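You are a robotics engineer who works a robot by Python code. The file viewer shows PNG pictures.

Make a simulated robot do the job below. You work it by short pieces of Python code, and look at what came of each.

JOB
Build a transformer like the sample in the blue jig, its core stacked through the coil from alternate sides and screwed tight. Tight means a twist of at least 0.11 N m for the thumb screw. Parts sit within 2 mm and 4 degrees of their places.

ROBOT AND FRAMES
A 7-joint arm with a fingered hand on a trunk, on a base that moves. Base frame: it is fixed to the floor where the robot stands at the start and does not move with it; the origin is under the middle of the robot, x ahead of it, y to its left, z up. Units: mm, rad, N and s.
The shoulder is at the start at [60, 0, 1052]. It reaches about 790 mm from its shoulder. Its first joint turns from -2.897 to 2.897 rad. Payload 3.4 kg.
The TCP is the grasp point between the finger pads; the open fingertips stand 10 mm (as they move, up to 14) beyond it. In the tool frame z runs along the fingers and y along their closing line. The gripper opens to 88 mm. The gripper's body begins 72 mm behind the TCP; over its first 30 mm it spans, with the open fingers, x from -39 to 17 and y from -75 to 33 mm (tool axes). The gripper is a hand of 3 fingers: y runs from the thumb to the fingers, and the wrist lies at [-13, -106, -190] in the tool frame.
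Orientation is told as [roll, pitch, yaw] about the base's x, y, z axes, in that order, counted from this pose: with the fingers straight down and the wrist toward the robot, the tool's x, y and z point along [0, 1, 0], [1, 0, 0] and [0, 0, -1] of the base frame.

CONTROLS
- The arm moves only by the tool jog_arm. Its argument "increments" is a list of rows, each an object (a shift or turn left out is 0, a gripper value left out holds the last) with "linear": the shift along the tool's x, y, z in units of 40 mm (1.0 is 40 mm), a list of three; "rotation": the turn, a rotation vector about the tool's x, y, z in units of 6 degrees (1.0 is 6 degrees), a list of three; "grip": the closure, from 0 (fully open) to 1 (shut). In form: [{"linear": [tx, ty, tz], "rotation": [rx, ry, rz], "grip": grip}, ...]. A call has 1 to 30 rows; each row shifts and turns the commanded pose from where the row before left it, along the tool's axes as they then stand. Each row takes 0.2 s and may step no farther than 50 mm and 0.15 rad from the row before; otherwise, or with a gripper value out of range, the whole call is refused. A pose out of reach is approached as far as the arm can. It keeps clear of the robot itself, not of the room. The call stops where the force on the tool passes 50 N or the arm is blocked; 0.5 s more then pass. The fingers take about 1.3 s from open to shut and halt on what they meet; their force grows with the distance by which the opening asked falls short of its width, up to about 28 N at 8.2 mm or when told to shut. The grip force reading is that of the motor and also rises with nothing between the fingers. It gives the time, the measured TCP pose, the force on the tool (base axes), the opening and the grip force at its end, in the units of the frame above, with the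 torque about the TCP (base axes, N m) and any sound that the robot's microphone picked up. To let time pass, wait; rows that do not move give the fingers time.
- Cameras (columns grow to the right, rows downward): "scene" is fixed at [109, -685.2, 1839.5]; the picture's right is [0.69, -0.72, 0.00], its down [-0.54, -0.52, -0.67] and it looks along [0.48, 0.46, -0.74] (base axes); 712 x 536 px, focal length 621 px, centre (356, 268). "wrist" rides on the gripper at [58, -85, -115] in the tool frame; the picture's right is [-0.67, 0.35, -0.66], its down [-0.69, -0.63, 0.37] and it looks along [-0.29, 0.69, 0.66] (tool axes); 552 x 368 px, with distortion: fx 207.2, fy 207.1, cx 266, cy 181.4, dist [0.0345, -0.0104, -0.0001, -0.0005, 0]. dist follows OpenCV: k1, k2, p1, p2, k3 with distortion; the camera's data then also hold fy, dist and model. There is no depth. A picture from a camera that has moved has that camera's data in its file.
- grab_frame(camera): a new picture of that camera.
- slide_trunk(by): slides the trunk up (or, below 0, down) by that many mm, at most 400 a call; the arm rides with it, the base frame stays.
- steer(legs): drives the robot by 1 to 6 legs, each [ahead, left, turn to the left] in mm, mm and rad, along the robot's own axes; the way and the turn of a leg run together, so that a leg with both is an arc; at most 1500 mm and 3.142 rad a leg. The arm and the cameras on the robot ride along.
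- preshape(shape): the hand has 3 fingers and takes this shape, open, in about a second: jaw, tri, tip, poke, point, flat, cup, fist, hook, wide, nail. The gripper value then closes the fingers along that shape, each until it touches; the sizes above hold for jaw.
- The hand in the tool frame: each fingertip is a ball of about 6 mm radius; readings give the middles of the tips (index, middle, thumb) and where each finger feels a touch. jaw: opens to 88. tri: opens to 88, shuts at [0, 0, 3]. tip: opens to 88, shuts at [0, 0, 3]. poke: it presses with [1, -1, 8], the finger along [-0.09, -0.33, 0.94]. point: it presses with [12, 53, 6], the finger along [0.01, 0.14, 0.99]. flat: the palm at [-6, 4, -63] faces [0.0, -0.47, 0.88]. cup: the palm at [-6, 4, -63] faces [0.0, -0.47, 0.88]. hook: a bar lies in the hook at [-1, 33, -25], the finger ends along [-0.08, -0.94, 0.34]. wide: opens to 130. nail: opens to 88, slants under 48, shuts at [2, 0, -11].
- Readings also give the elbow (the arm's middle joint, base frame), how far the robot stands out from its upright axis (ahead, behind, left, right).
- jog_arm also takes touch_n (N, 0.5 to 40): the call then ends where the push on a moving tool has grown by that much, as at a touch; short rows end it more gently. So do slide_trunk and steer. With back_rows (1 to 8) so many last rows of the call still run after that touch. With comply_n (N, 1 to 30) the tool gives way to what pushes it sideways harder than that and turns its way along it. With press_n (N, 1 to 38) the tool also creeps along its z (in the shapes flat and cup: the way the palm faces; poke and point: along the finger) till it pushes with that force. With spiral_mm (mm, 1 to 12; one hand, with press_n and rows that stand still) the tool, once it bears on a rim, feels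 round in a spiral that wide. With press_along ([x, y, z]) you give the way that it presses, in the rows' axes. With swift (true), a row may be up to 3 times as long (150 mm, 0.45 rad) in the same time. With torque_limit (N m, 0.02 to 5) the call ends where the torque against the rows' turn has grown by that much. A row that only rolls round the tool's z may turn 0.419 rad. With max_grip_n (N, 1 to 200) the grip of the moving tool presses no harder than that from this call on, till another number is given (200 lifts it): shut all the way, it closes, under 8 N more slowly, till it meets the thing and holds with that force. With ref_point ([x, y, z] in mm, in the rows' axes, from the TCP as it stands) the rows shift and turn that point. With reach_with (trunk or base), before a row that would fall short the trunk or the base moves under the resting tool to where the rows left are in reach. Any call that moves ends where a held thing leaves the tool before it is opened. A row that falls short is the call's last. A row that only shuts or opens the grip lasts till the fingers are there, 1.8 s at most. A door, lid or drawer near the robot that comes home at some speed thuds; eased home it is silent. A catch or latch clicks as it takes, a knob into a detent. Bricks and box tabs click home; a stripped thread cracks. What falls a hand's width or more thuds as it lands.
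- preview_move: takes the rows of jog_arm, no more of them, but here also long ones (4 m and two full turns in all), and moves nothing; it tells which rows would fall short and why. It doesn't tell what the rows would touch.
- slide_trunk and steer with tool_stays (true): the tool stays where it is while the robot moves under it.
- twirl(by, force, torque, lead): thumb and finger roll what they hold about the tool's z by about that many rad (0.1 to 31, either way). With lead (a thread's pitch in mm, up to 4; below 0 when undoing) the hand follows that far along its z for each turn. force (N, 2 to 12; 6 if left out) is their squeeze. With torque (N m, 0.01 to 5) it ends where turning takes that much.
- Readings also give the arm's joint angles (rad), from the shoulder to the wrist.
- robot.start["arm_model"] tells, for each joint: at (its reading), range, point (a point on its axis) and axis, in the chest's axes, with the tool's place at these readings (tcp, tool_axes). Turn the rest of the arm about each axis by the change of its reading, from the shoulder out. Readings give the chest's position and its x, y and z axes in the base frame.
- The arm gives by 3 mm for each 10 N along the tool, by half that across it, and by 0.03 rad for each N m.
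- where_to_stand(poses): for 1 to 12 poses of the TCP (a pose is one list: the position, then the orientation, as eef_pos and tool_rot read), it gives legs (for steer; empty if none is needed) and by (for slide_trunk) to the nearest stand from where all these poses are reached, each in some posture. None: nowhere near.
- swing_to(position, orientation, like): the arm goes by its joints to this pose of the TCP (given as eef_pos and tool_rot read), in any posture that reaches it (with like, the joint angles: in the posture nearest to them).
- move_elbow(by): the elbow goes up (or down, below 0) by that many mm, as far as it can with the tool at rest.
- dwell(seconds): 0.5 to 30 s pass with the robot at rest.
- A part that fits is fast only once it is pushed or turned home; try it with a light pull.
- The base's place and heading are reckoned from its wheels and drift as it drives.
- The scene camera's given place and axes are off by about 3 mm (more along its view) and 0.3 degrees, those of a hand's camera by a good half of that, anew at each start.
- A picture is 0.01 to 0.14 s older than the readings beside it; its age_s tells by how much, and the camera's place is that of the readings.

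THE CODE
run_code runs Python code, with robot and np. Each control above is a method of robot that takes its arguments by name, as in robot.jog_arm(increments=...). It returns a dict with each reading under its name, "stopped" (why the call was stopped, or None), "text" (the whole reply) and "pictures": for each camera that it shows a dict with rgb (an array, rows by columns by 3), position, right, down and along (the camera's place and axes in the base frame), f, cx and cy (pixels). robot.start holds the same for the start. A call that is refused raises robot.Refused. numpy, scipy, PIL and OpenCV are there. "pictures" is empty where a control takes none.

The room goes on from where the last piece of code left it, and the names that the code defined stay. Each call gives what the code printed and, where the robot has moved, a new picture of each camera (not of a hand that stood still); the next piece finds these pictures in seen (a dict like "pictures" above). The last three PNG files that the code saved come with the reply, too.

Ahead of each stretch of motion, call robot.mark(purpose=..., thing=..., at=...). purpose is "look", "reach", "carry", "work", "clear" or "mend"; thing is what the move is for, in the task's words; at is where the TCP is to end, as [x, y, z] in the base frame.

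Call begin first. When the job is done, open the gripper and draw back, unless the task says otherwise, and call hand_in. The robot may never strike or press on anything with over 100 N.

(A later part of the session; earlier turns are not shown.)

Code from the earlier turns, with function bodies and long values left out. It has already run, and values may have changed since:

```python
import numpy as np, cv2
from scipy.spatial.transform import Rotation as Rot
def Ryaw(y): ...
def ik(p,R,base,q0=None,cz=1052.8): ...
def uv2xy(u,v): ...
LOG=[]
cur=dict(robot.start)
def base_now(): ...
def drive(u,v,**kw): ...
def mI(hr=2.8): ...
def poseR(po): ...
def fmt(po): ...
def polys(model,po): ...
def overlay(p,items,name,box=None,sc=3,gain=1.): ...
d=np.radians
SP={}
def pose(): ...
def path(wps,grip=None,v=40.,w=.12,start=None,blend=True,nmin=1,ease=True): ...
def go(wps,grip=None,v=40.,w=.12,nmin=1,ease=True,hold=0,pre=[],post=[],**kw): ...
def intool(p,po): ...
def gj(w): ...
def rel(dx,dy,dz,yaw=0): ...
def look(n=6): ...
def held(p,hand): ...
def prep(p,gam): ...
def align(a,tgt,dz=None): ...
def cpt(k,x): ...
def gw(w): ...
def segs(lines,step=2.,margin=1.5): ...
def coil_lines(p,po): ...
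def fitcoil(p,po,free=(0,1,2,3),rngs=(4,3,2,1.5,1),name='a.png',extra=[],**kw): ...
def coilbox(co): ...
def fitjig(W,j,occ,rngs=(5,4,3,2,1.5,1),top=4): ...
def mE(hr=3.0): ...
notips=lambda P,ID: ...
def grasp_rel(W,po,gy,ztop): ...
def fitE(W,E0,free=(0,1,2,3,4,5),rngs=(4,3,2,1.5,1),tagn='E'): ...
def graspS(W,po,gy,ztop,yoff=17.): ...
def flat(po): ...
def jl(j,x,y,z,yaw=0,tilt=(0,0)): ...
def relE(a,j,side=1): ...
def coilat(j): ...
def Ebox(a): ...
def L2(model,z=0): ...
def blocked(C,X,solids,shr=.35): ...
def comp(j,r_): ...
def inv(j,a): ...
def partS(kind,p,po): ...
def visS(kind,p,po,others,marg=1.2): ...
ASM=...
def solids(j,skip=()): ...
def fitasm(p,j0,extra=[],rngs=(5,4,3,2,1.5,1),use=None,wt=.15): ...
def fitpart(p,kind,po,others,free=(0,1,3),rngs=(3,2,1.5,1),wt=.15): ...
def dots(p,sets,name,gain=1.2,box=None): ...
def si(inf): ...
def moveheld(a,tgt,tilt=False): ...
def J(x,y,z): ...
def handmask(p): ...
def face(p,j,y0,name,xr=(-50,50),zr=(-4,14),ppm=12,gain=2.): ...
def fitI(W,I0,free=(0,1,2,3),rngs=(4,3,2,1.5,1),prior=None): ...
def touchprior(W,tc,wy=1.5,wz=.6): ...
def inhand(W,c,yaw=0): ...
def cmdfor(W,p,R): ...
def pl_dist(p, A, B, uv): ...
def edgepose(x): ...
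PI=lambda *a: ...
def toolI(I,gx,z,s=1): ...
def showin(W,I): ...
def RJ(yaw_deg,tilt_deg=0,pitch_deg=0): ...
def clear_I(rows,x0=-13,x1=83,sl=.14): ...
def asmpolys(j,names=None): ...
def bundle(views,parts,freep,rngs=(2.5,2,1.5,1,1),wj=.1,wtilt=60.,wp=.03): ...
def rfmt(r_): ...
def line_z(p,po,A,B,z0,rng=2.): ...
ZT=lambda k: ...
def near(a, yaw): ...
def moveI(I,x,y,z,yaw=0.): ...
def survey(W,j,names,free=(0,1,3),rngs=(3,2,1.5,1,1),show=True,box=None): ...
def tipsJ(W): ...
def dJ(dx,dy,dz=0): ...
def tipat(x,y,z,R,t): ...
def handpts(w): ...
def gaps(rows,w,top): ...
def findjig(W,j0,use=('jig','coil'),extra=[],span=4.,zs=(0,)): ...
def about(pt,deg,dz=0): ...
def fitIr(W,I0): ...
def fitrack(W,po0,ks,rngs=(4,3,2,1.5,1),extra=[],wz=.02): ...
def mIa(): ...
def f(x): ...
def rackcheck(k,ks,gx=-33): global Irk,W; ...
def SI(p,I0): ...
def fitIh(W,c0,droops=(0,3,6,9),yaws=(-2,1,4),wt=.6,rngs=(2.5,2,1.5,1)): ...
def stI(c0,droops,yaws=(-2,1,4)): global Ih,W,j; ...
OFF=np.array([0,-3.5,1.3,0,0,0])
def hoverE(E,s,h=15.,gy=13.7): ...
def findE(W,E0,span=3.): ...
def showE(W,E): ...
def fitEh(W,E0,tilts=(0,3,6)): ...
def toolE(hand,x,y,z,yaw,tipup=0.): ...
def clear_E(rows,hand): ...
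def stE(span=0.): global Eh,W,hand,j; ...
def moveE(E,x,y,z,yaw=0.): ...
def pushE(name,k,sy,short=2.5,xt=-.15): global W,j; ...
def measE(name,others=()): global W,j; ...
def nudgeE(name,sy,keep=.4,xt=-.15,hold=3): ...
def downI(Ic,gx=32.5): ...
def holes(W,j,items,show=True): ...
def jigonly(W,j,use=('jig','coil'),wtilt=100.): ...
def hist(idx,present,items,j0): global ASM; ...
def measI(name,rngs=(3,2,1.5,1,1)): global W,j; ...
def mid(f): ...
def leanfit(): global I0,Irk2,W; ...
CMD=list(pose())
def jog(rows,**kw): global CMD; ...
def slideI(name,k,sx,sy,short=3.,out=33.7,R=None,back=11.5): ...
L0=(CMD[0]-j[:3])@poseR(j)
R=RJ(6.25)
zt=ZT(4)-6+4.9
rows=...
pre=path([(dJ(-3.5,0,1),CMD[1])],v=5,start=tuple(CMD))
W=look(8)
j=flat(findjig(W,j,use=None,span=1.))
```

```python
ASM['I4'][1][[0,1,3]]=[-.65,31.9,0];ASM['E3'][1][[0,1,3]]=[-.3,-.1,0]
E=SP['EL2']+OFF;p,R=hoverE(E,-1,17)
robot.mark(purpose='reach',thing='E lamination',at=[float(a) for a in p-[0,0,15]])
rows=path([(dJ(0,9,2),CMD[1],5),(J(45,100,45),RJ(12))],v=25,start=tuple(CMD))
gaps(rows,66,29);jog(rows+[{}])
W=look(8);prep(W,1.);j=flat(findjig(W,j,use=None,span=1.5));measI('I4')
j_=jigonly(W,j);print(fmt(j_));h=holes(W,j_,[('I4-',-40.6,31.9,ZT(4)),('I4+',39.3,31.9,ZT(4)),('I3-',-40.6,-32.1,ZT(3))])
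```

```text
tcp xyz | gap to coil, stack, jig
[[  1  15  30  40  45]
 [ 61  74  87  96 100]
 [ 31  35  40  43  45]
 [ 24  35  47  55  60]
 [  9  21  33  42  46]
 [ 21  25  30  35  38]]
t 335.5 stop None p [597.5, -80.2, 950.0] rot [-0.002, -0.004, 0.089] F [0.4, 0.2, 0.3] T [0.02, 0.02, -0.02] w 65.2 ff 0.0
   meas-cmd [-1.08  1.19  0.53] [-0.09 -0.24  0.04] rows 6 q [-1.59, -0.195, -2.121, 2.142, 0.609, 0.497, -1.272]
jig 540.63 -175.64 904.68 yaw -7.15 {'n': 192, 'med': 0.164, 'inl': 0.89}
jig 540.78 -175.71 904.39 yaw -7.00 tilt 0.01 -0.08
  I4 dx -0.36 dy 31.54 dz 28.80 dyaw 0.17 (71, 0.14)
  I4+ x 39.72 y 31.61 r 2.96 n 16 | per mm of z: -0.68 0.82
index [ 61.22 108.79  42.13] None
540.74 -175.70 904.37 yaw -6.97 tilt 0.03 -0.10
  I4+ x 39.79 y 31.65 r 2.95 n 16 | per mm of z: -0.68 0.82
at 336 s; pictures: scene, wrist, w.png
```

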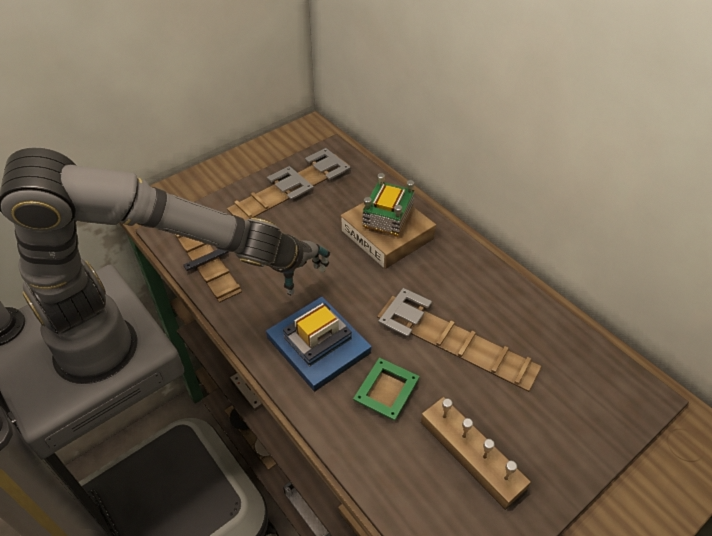

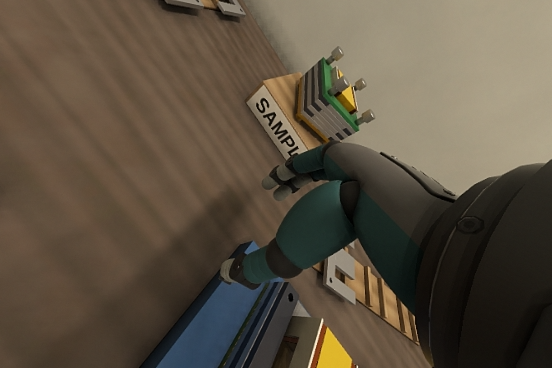

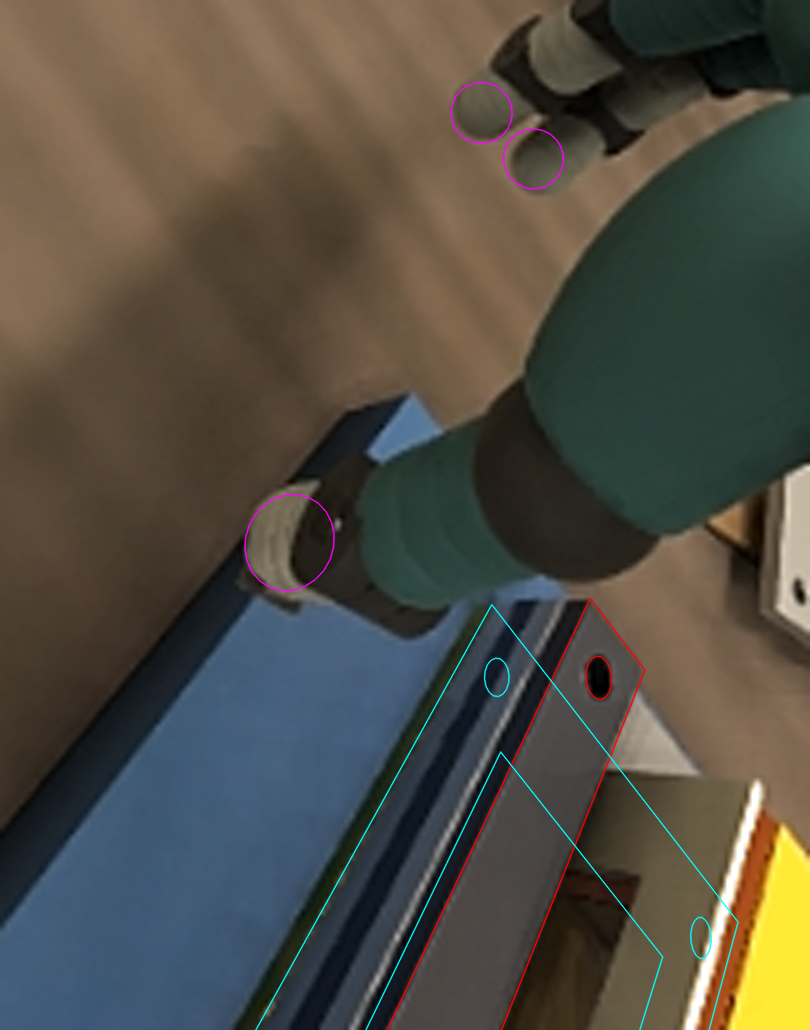

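```python
ASM['I4'][1][[0,1,3]]=[-.45,31.55,0]
rows=path([(np.array([690,130,955.]),Ryaw(d(55)),50),(p+[-25,-8,18],R,20),(p,R)],v=36,w=.14,start=tuple(CMD))
print(len(rows),robot.preview_move(increments=rows)['text'][:300])
jog(rows+[{},{}])
W=look(6);prep(W,1.);E=findE(W,E)
overlay(W,[polys(mE(),E)],'w.png',gain=1.2)
```

```text
13 would fall short: row 12, 13 (row 12: joint 1 at its end (1 is at the shoulder); short by 4.0 mm and 0.0 rad; another posture of the arm reaches the last pose; with reach_with the robot looks for a place from which the rows are in reach)
fingertips at the last pose, as now bent (base frame): [[811.0
t 338.8 stop None p [799.2, 205.9, 926.0] rot [0.004, 0.001, 1.448] F [0.3, 0.6, -0.1] T [-0.01, 0.02, 0.01] w 65.3 ff 0.0
   meas-cmd [-11.95  -4.1    7.7 ] [-0.03  0.23 -0.49] rows 15 q [-2.862, -1.293, -1.932, 0.75, -0.511, 1.304, -1.251]
Traceback (most recent call last):
  File "code208", line 4, in <module>
    jog(rows+[{},{}])
    ~~~^^^^^^^^^^^^^^
  File "code200", line 6, in jog
    if 'out of reach' in r['text']: CMD=list(pose());raise Halt('fell short')
                                                     ^^^^^^^^^^^^^^^^^^^^^^^^
Halt: fell short
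at 339 s; pictures: scene, wrist
```

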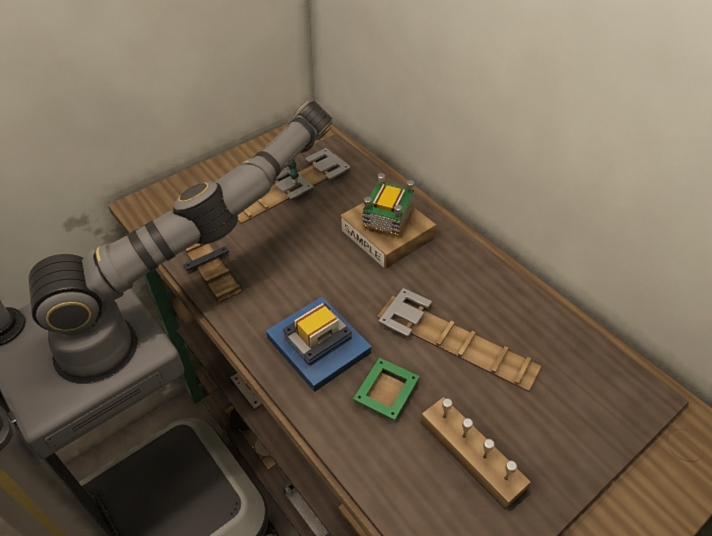

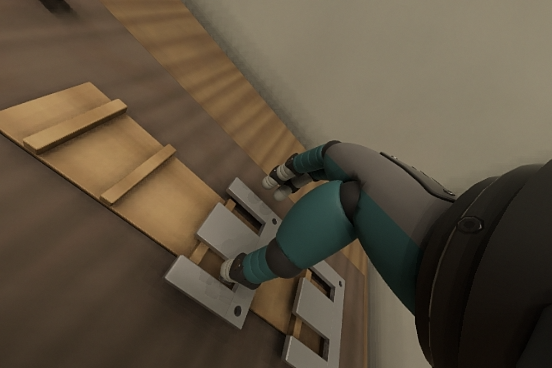

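```python
prevq=None
for l in LOG:
    if 'joint angles' not in l: continue
    q=np.array(l['joint angles'])
    if prevq is not None and abs(q[0]-prevq[0])>1.3: print(pl['time_s'],pl['eef_pos'],pl['tool_rot'][2],pl['joint angles'],'\n  ->',l['time_s'],l['eef_pos'],l['tool_rot'][2],l['joint angles'])
    prevq=q;pl=l
print(cur['elbow'],cur['joint angles'])
```

```text
106.3 [755.1, -456.7, 907.3] 0.234 [2.7, -1.101, 2.042, 1.271, 1.593, 1.031, -1.257] 
  -> 110.3 [564.8, -114.1, 922.7] -0.119 [1.176, -1.166, 1.588, 1.979, 1.143, 0.764, 0.019]
188.3 [486.0, -228.5, 994.9] 2.676 [1.997, -0.557, 2.086, 1.682, 0.695, 1.827, -2.855] 
  -> 192.3 [548.0, -108.3, 990.8] 0.005 [-0.333, 0.108, 0.527, 2.012, -0.791, 0.665, 1.25]
288.4 [739.8, -346.4, 914.6] 0.211 [0.339, 1.213, -0.661, 0.611, 1.223, 1.141, -1.211] 
  -> 292.3 [565.3, -106.9, 935.8] -0.116 [-1.787, 0.108, -1.939, 2.372, 0.798, 0.215, -0.869]
[493.3, 40.6, 1109.2] [-2.862, -1.293, -1.932, 0.75, -0.511, 1.304, -1.251]
at 339 s; pictures: none, as the robot has not moved
```

```python
b=base_now();c_,s_=np.cos(b[2]),np.sin(b[2]);Bm=np.array([[c_,-s_,0],[s_,c_,0],[0,0,1]]);o_=np.array([b[0],b[1],1052.9])
qn=np.array(cur['joint angles'])
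pg=p-[0,0,19]
# base shifts that keep this branch
for u_,v_ in[(170,140),(170,220),(170,260),(170,300),(170,340),(170,380)]:
    bb=np.r_[uv2xy(u_,v_),b[2]];q,e=ik(pg,R,bb,qn);print(u_,v_,q.round(2),round(e,1))
print(robot.preview_move(increments=path([(p,R),(pg,R)],v=20,start=tuple(CMD)))['text'])
print(robot.where_to_stand(poses=[[*map(float,pg),0,0,1.455]]))
```

```text
170 140 [-2.81 -1.42 -1.75  0.81 -0.74  1.25 -1.21] 10.1
170 220 [-2.78 -1.37 -1.94  0.64 -0.52  1.39 -1.42] 0.0
170 260 [-2.74 -1.38 -1.94  0.59 -0.51  1.45 -1.49] 0.0
170 300 [-2.74 -1.41 -1.95  0.46 -0.52  1.55 -1.57] 0.0
170 340 [-2.8  -1.42 -2.31  0.24 -0.18  1.65 -1.71] 3.3
170 380 [-2.74 -1.42 -2.31  0.24 -0.19  1.67 -1.77] 10.7
would fall short: row 2 (row 2: joint 1, 2 at its end (1 is at the shoulder); short by 11.0 mm and 0.0 rad; another posture of the arm reaches the last pose; with reach_with the robot looks for a place from which the rows are in reach)
fingertips at the last pose, as now bent (base frame): [[811.0, 250.0, 895.0], [824.0, 248.0, 896.0], [807.0, 170.0, 897.0]]
{'stopped': None, 'text': 'legs: None\nby: None', 'legs': None, 'by': None, 'pictures': {}}
at 339 s; pictures: scene, wrist
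```

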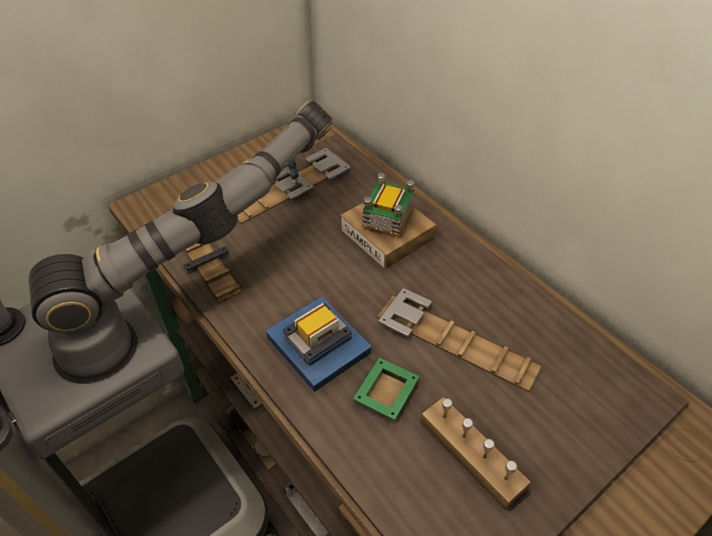

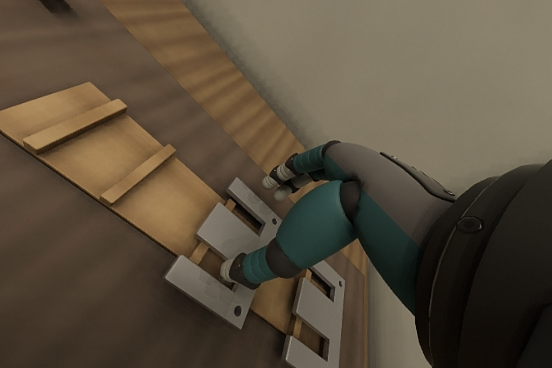

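```python
def jogp(rows,**kw):
    tx=robot.preview_move(increments=rows)['text'];assert 'every row' in tx,tx
    return jog(rows,**kw)
r=drive(170,220,tool_stays=True);CMD=list(pose());print(base_now(),cur['joint angles'])
W=look(6);prep(W,1.);E=findE(W,E)
overlay(W,[polys(mE(),E)],'w.png',gain=1.2)
p,R=graspS(W,E,13.7,-1.5,yoff=16.5);print(p,robot.preview_move(increments=path([(p+[0,0,13],R,3),(p,R)],v=5,start=tuple(CMD)))['text'])
```

```text
leg [-4.9500e-01  7.9742e+01 -2.0000e-03]
t 341.0 stop None p [797.9, 202.7, 925.2] rot [0.003, 0.001, 1.446] F [-0.7, -0.5, 0.1] T [0.0, 0.01, -0.04] w 65.3 ff 0.0
[ 1.95000000e+02  1.95200000e+02 -1.25632577e-01] [-2.7, -1.297, -1.908, 0.78, -0.513, 1.379, -1.36]
E 796.21 198.17 899.66 yaw -96.48 {'n': 173, 'med': 0.101, 'inl': 1.0} grip point in tool [-12.67  -4.5   25.51]
[811.87867387 213.01340834 898.142027  ] every row is in reach
fingertips at the last pose, as now bent (base frame): [[812.0, 253.0, 895.0], [825.0, 251.0, 895.0], [808.0, 174.0, 897.0]]
at 341 s; pictures: scene, wrist, w.png
```

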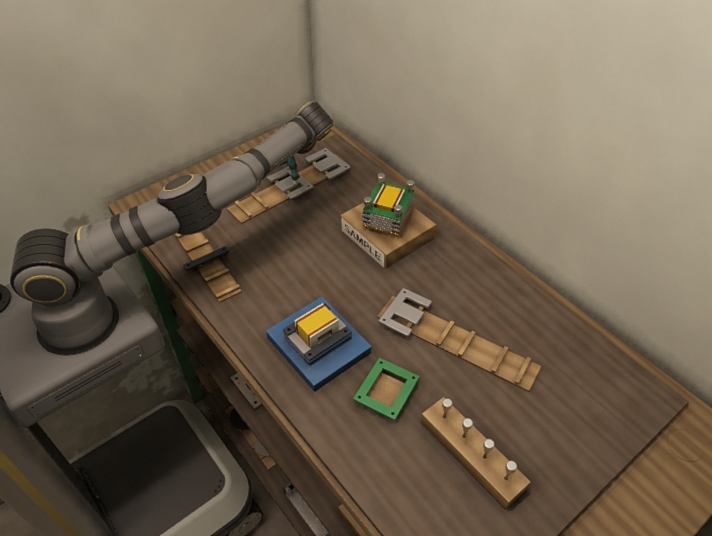

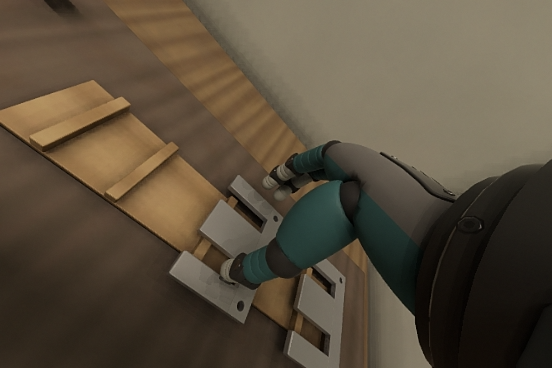

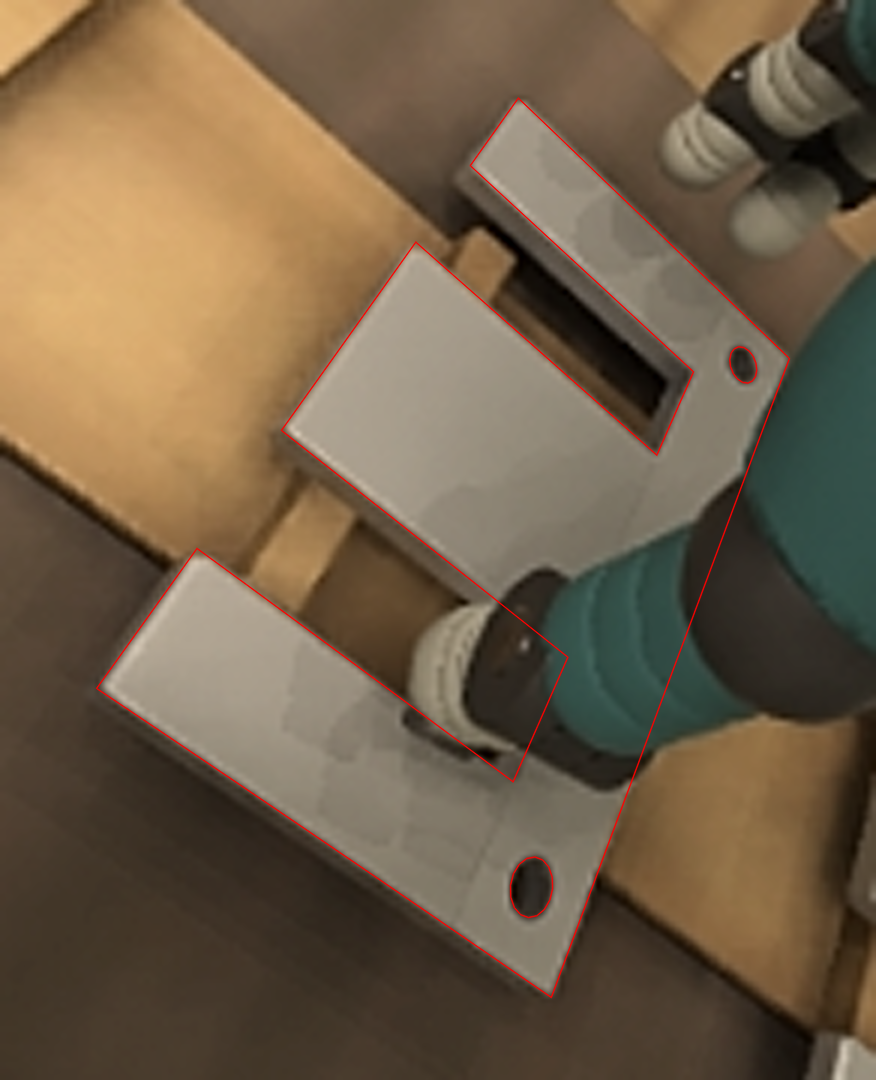

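```python
go([(p+[0,0,17],R)],v=9,hold=1)
W=look(6);prep(W,1.);E=findE(W,E,span=1.5)
p,R=graspS(W,E,13.7,-1.5,yoff=16.5)
go([(p+[0,0,11],R,3),(p,R)],v=5,touch_n=4,hold=2)
W=look(6);prep(W,1.);E=findE(W,E,span=1.5)
overlay(W,[polys(mE(),E)],'w.png',gain=1.2)
```

```text
t 342.2 stop None p [811.7, 215.8, 915.0] rot [0.003, 0.001, 1.456] F [-0.2, -0.6, -0.4] T [0.03, 0.0, 0.0] w 65.3 ff 0.0
   meas-cmd [-0.18  2.79 -0.14] [-0.    0.   -0.12] rows 5 q [-2.827, -1.36, -1.922, 0.583, -0.529, 1.436, -1.4]
E 796.04 197.77 900.04 yaw -96.43 {'n': 202, 'med': 0.102, 'inl': 1.0} grip point in tool [  0.24 -16.91  15.12]
t 343.8 stop None p [811.0, 213.5, 899.8] rot [0.004, 0.0, 1.464] F [-0.2, 0.8, -0.3] T [0.05, -0.02, 0.01] w 65.3 ff 0.0
   meas-cmd [-0.54  0.88  1.28] [0.06 0.05 0.18] rows 7 q [-2.808, -1.381, -1.925, 0.62, -0.538, 1.405, -1.414]
E 797.28 197.79 899.30 yaw -96.53 {'n': 165, 'med': 0.078, 'inl': 0.97} grip point in tool [ -1.11 -16.37  -0.76]
at 344 s; pictures: scene, wrist, w.png
```

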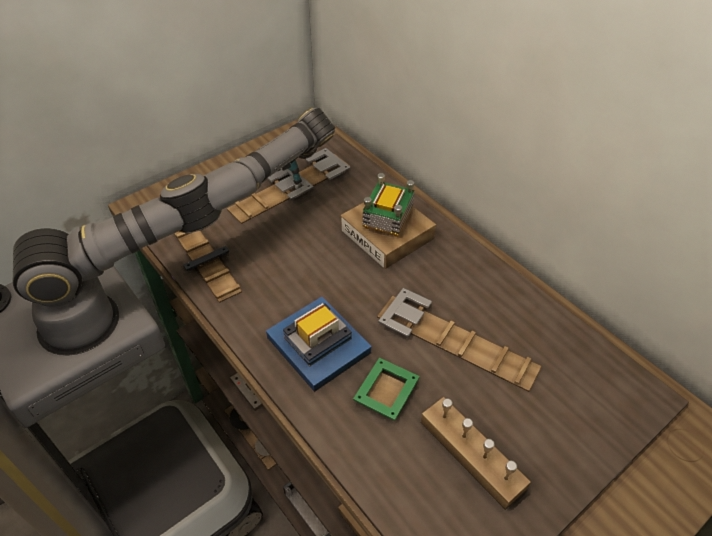

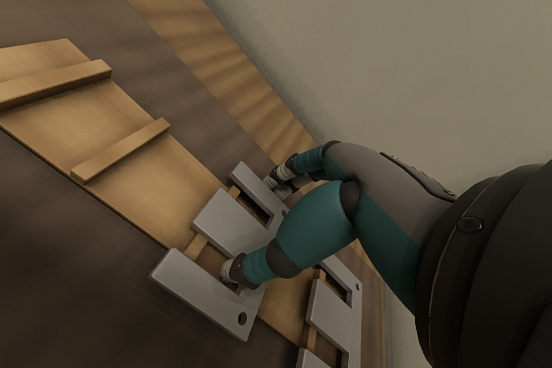

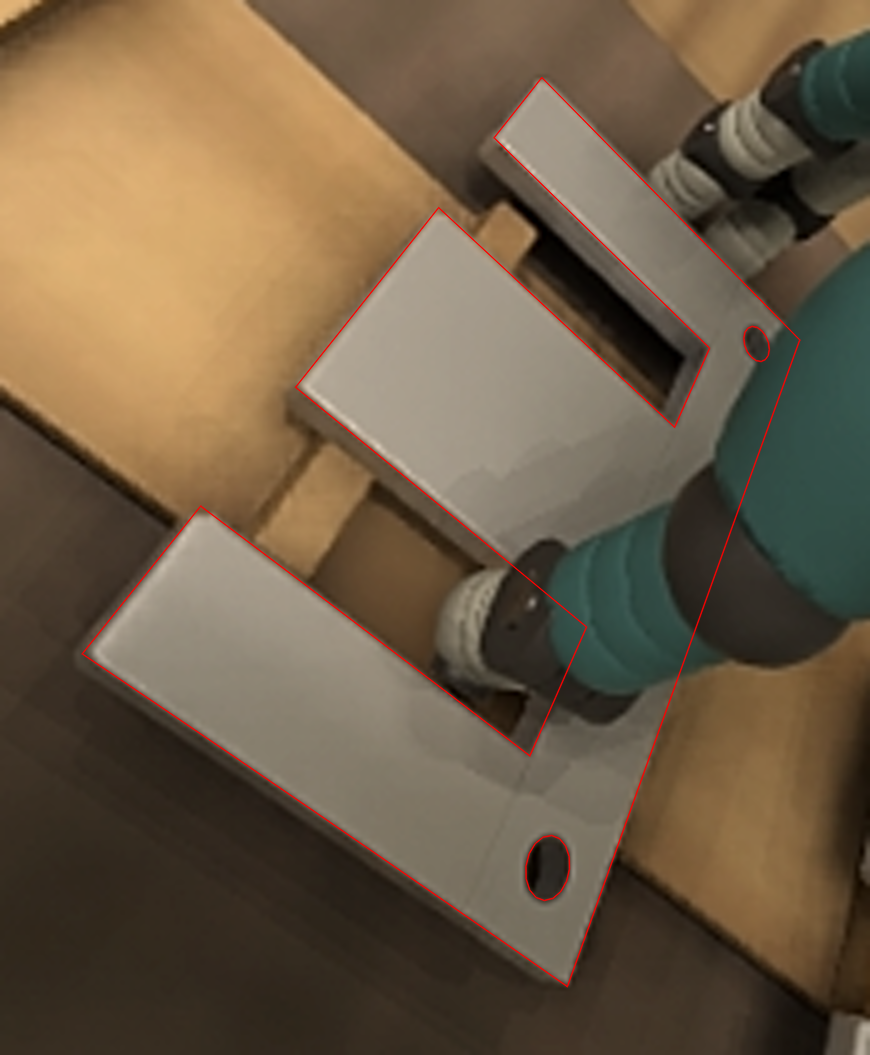

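```python
go([rel(-.5,0,.6)],v=2,ease=False,post=[{'grip':gj(61.5)},{'grip':gj(54)},{}])
robot.mark(purpose='carry',thing='E lamination',at=[float(a) for a in J(16,-36,ZT(4)+5)])
go([(CMD[0]+[-3,0,24],CMD[1])],v=7,hold=1)
W=look(6);prep(W,1.);Eh=fitEh(W,E+[-3,0,24,0,0,0]);hand=intool(W,Eh);print(cur.get('touch'))
overlay(W,[polys(mE(),Eh)],'w.png',gain=1.2)
```

```text
t 345.6 stop None p [811.1, 211.2, 898.9] rot [0.004, 0.002, 1.464] F [0.4, -1.5, 1.7] T [-0.04, 0.03, 0.0] w 56.3 ff 8.1
   meas-cmd [-0.94 -1.37  0.98] [-0.05  0.06  0.18] rows 4 q [-2.815, -1.384, -1.925, 0.606, -0.539, 1.41, -1.417]
t 347.2 stop None p [810.8, 211.4, 921.6] rot [0.004, 0.0, 1.464] F [1.1, -0.6, -2.4] T [0.03, 0.01, 0.02] w 57.7 ff 13.1
   meas-cmd [ 1.76 -1.17 -0.32] [0.06 0.05 0.18] rows 6 q [-2.817, -1.349, -1.909, 0.593, -0.534, 1.447, -1.396]
E 794.17 199.64 922.09 yaw -96.28 tilt 0.44 -1.27 {'n': 168, 'med': 0.119, 'inl': 0.95}
grip point [ -0.29 -14.47  -0.46] tips down 1.5  thumb side down 0.6  yaw 0.2
[[5.5, 33.2, 4.4], [-8.8, 33.0, 2.8], [-0.4, -30.8, 2.7]]
at 347 s; pictures: scene, wrist, w.png
```

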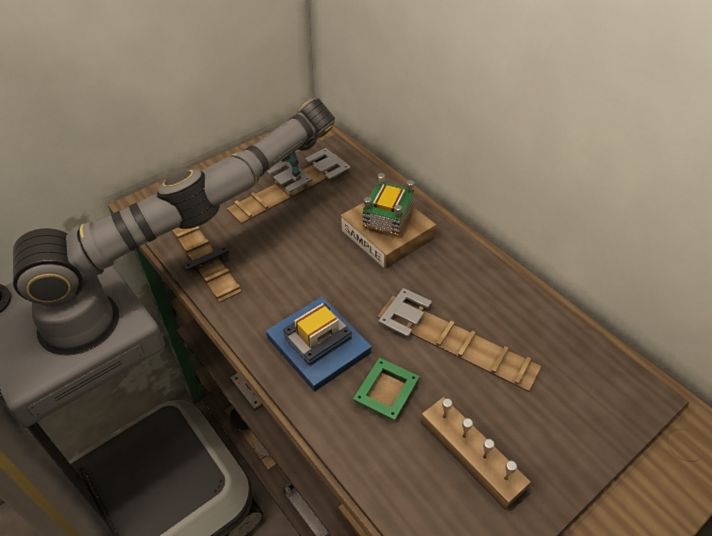

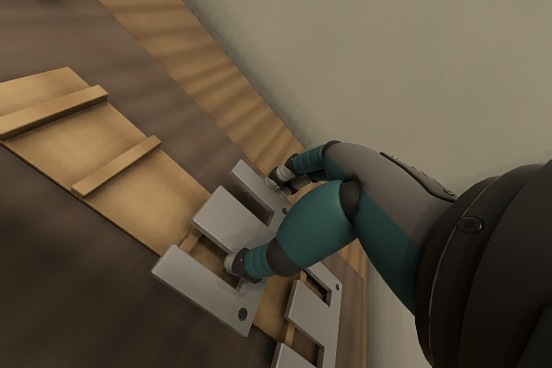

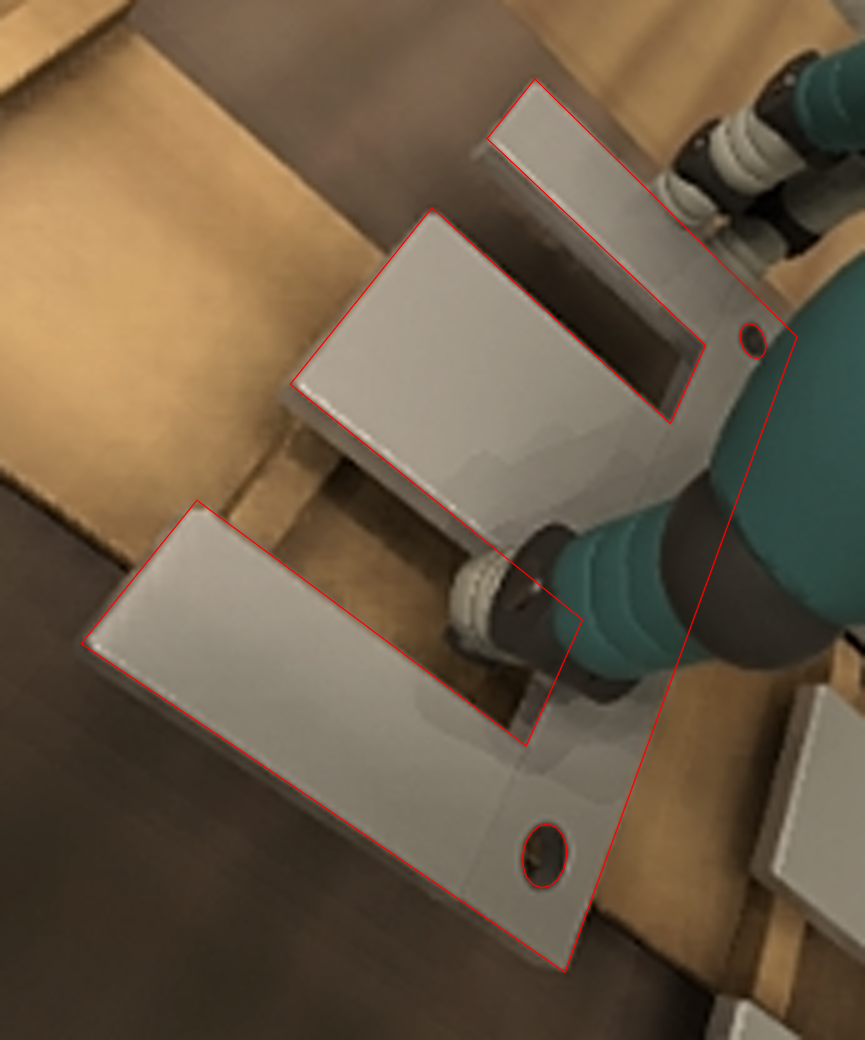

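```python
Rl=Ryaw(d(30))@Ryaw(E[3]+np.pi).T@CMD[1]
rows=path([(np.array([770,200,945.]),Rot.from_euler('z',d(-15)).as_matrix()@CMD[1],30),(np.array([715,165,950.]),Rl)],v=30,w=.14,start=tuple(CMD))
jogp(rows)
r=drive(135,-10);CMD=list(pose());print(base_now(),cur['joint angles'],cur.get('touch'))
W=look(6);prep(W,1.);Eh=fitEh(W,held(W,hand));hand=intool(W,Eh)
j=flat(findjig(W,j,use=None,extra=[('E',Eh)],span=4.))
overlay(W,[polys(mE(),Eh),asmpolys(j)],'w.png',gain=1.2,box=(0,0,552,368),sc=2)
```

```text
t 349.6 stop None p [716.5, 164.9, 952.6] rot [-0.001, 0.001, 0.534] F [0.4, 0.6, -1.5] T [0.01, -0.04, -0.02] w 58.5 ff 14.4
   meas-cmd [ 1.5 -0.1  2.6] [-0.2  -0.12  0.36] rows 9 q [-2.054, -0.665, -1.904, 1.866, -0.398, 0.524, -0.463]
leg [-3.47410e+01 -2.26595e+02  2.00000e-03]
t 351.5 stop None p [653.4, -54.5, 952.4] rot [-0.001, 0.001, 0.523] F [1.0, 0.0, -2.5] T [0.0, -0.01, -0.02] w 57.8 ff 13.7
[ 1.32800000e+02 -2.40000000e+01 -1.26538018e-01] [-2.053, -0.658, -1.906, 1.871, -0.396, 0.518, -0.456] [[4.9, 33.1, 4.3], [-10.4, 31.6, 2.7], [-0.1, -30.8, 3.0]]
E 634.44 -50.29 952.07 yaw -150.89 tilt -1.86 -1.97 {'n': 166, 'med': 0.113, 'inl': 0.9}
grip point [ -0.56 -14.54  -0.28] tips down 2.6  thumb side down 0.8  yaw 0.9
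jig 542.51 -169.75 903.04 yaw -6.97 {'n': 40, 'med': 0.056, 'inl': 0.93}
at 352 s; pictures: scene, wrist, w.png
```

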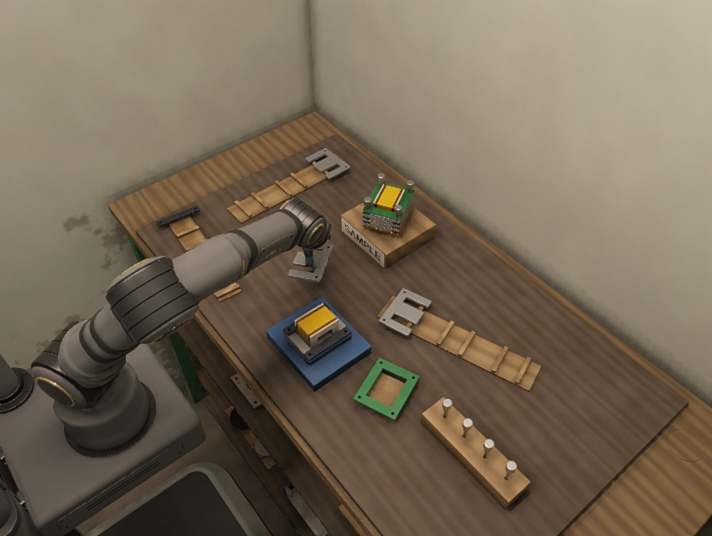

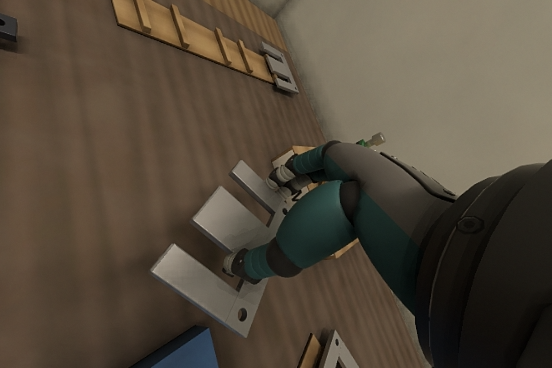

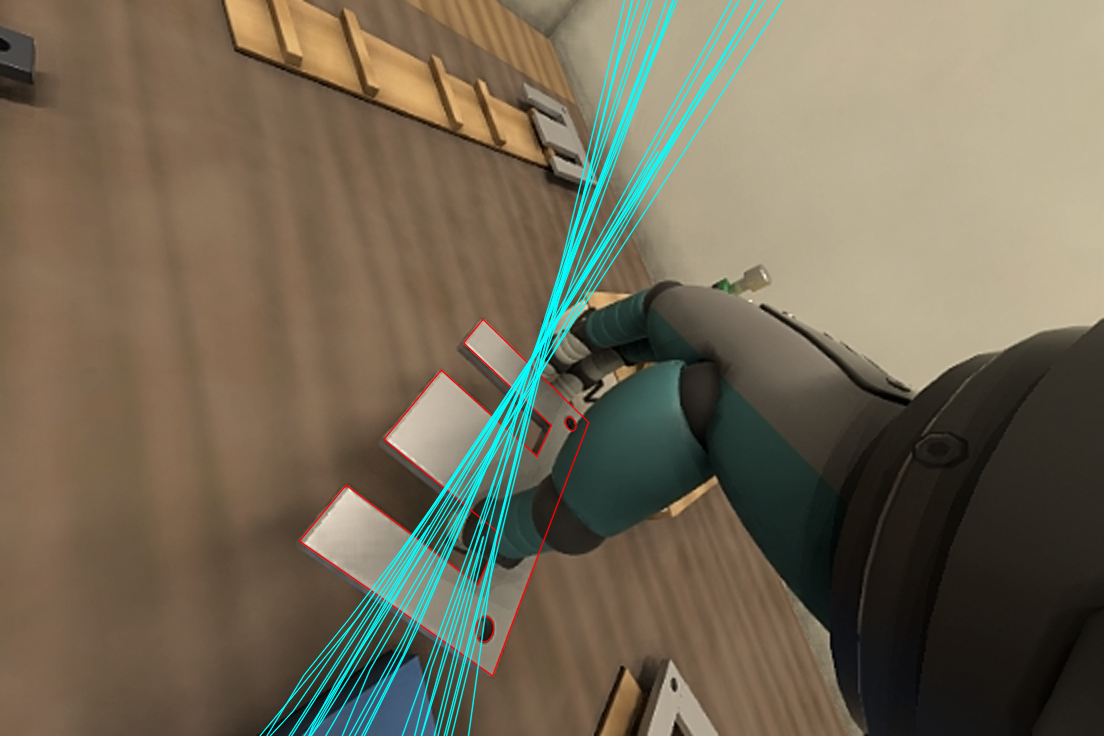

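```python
k=4;z=ZT(k)+8
j=np.array([541.5,-172.5,904.,d(-7.0),0,0])
rows=path([(*toolE(hand,108,20,z+6,-172),30),(*toolE(hand,104,-80,z+2,-180),35),(*toolE(hand,15,-78,z+1,-180),12),toolE(hand,0,-63,z,-180)],v=30,start=tuple(CMD))
clear_E(rows,hand);gaps(rows,58,29);print(robot.preview_move(increments=rows)['text'][:300])
```

```text
[[100 106 112 118 122 123 121 116  94  66  39  21  15]
 [116  89  62  34   7 -21 -49 -76 -91 -92 -91 -83 -76]
 [ 48  46  45  44  42  41  40  39  38  38  37  37  36]
 [ 48  34  27  25  25  26  25  29  31  31  31  22  15]
 [ 40  39  38  37  37  36  35  33  33  32  32  31  31]]
tcp xyz | gap to coil, stack, jig
[[100 106 112 118 122 123 121 116  94  66  39  21  15]
 [116  89  62  34   7 -21 -49 -76 -91 -92 -91 -83 -76]
 [ 48  46  45  44  42  41  40  39  38  38  37  37  36]
 [ 72  55  44  43  46  45  51  64  65  61  60  52  45]
 [ 55  37  28  31  33  33  33  43  46  46  45  33  25]
 [ 43  37  37  38  38  37  36  33  32  32  31  28  27]]
every row is in reach
fingertips at the last pose, as now bent (base frame): [[583.0, -248.0, 935.0], [582.0, -263.0, 936.0], [512.0, -245.0, 937.0]]
at 352 s; pictures: scene, wrist
```

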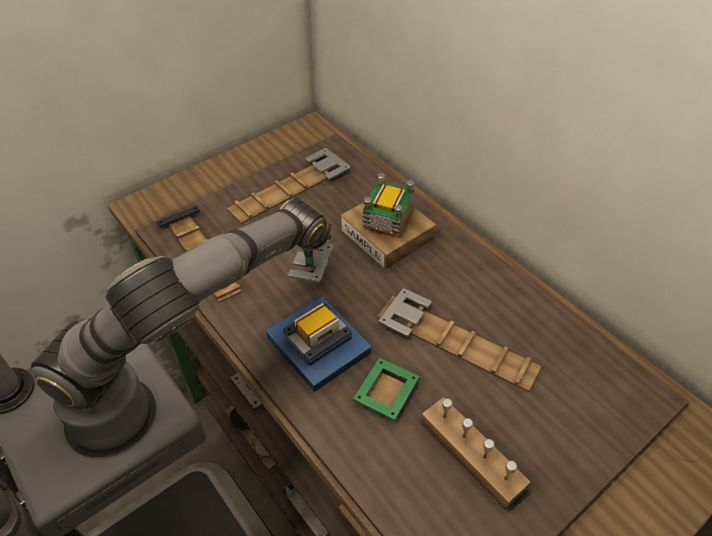

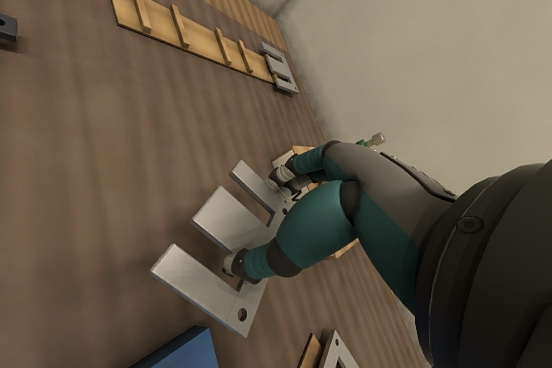

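```python
jogp(rows+[{},{}])
stE(4.)
h=holes(W,j,[('I4-',-40.45,31.55,ZT(4)),('I4+',39.55,31.55,ZT(4)),('I3-',-40.6,-32.1,ZT(3))])
```

```text
t 354.7 stop None p [546.7, -248.9, 939.2] rot [0.047, 0.011, -0.102] F [0.4, -0.5, -2.4] T [-0.01, -0.07, 0.01] w 58.1 ff 13.9
   meas-cmd [ 0.04  0.7  -1.14] [ 0.09 -0.19  0.21] rows 15 q [-1.368, -0.504, -1.827, 2.096, -0.234, 0.396, -0.44]
E 533.67 -234.76 940.50 yaw 173.53 tilt -1.64 -0.02 {'n': 168, 'med': 0.09, 'inl': 0.95}
grip point [ -0.25 -14.59  -0.39] tips down 4.3  thumb side down 0.9  yaw 0.5
jig 541.16 -175.87 905.41 yaw -7.19 {'n': 507, 'med': 0.323, 'inl': 0.65}
dx -0.07 dy -59.36 dz 35.09 dyaw 0.72 tilt -1.64 -0.02 
 tip undersides [ 39.7 -35.   28.6] [ -0.3 -35.5  28.4] [-40.3 -36.   28.3] back [  0.5 -99.5  30.2] thumb [-21.34 -73.15  32.65]
  I4- x -40.49 y 31.54 r 3.24 n 16 | per mm of z: -0.24 -0.43
  I3- x -40.56 y -31.90 r 3.31 n 16 | per mm of z: -0.23 0.08
at 355 s; pictures: scene, wrist, w.png
```

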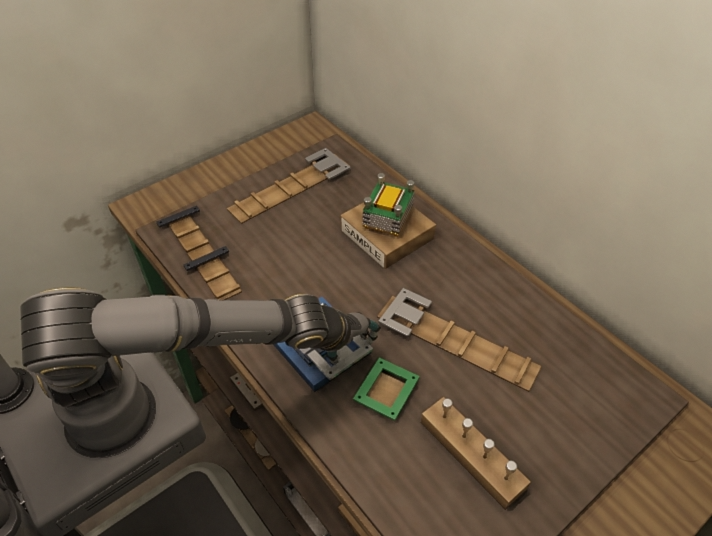

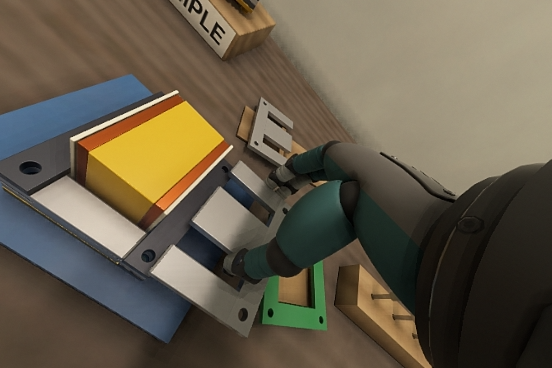

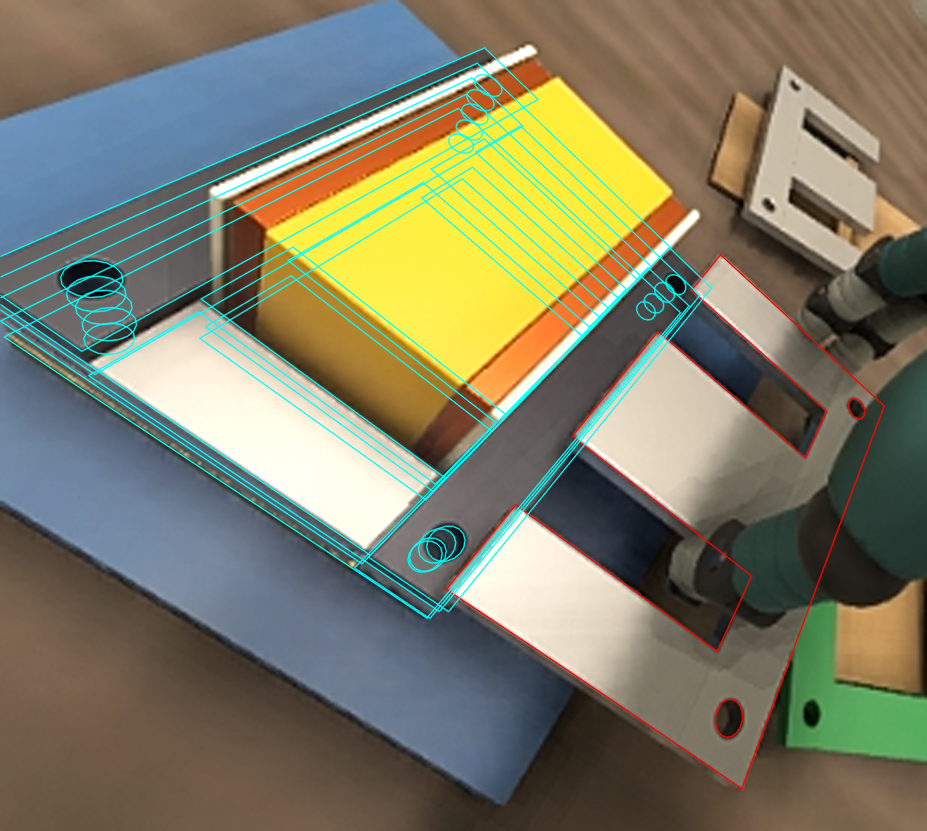

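```python
go([(*moveE(Eh,-.2,-52,ZT(k)+6.2,np.pi),3),moveE(Eh,-.2,-22.5,ZT(k)+5.5,np.pi)],v=5,touch_n=4,hold=2)
stE()
```

```text
t 357.0 stop None p [549.4, -213.7, 939.4] rot [0.045, 0.012, -0.113] F [0.8, -0.3, -1.8] T [-0.02, -0.02, 0.0] w 58.1 ff 14.1
   meas-cmd [-1.55 -0.53 -0.15] [-0.02 -0.12  0.31] rows 11 q [-1.347, -0.415, -1.749, 2.185, -0.188, 0.335, -0.368]
E 538.34 -198.15 939.02 yaw 172.62 tilt -3.39 0.17 {'n': 121, 'med': 0.131, 'inl': 0.88}
grip point [ -0.16 -14.45  -0.1 ] tips down 6.0  thumb side down 1.0  yaw 0.9
jig 541.57 -175.33 904.61 yaw -7.07 {'n': 463, 'med': 0.207, 'inl': 0.71}
dx -0.39 dy -23.04 dz 34.41 dyaw -0.30 tilt -3.39 0.17 
 tip undersides [39.8  0.4 27.2] [-0.2  0.6 27. ] [-40.2   0.8  26.8] back [ -0.6 -63.3  30.8] thumb [-22.05 -36.67  32.7 ]
at 357 s; pictures: scene, wrist, w.png
```

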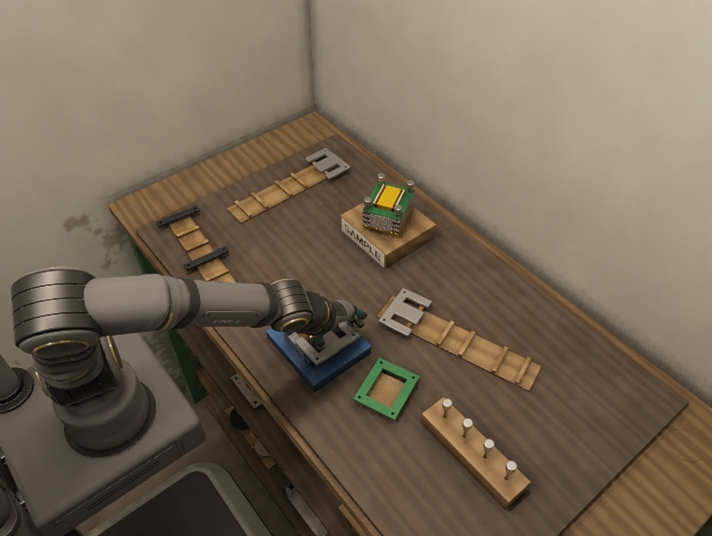

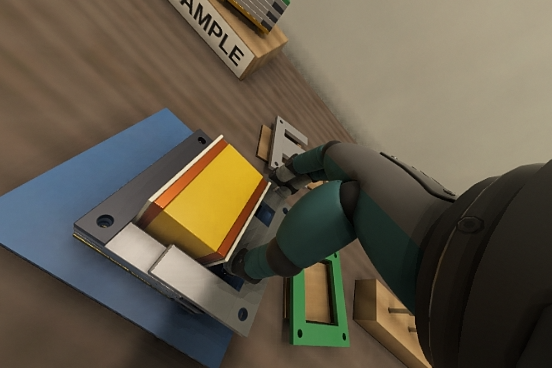

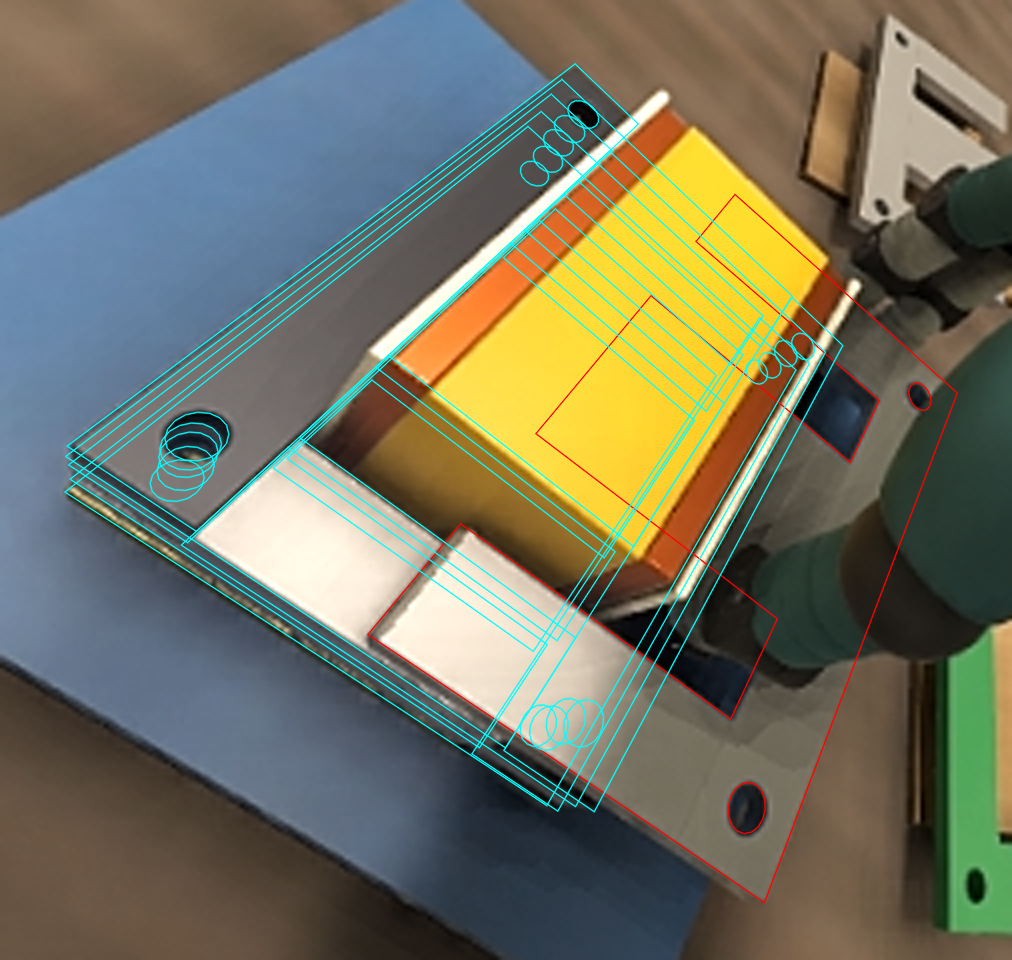

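```python
go([(dJ(0,0,-2.6),CMD[1])],v=2.6,ease=False,post=[{},{'grip':gj(66)},{},{}])
ASM['E4']=(ASM['E1'][0],np.array([-.35,-23.,ZT(4),np.pi,0,0]))
measE('E4',('I4',))
```

```text
t 358.7 stop None p [549.2, -213.6, 934.7] rot [0.049, 0.012, -0.11] F [0.2, 0.0, -0.2] T [-0.04, 0.03, 0.02] w 66.0 ff 0.0
   meas-cmd [-1.75 -0.43 -2.25] [ 0.21 -0.14  0.47] rows 6 q [-1.363, -0.419, -1.765, 2.189, -0.194, 0.325, -0.367]
jig 541.88 -175.76 905.02 yaw -7.10 tilt -0.02 -0.30
  coil dx 0.61 dy -0.45 dz -7.65 dyaw -0.16 (175, 0.15)
  E4 dx -0.42 dy -22.56 dz 28.80 dyaw -0.30 (99, 0.12)
  I4 dx 0.09 dy 31.35 dz 28.80 dyaw -0.19 (104, 0.12)
[[52.7, -30.9, 27.5], [52.6, -44.8, 27.7], [-26.3, -36.2, 30.4]] None
at 359 s; pictures: scene, wrist, w.png
```

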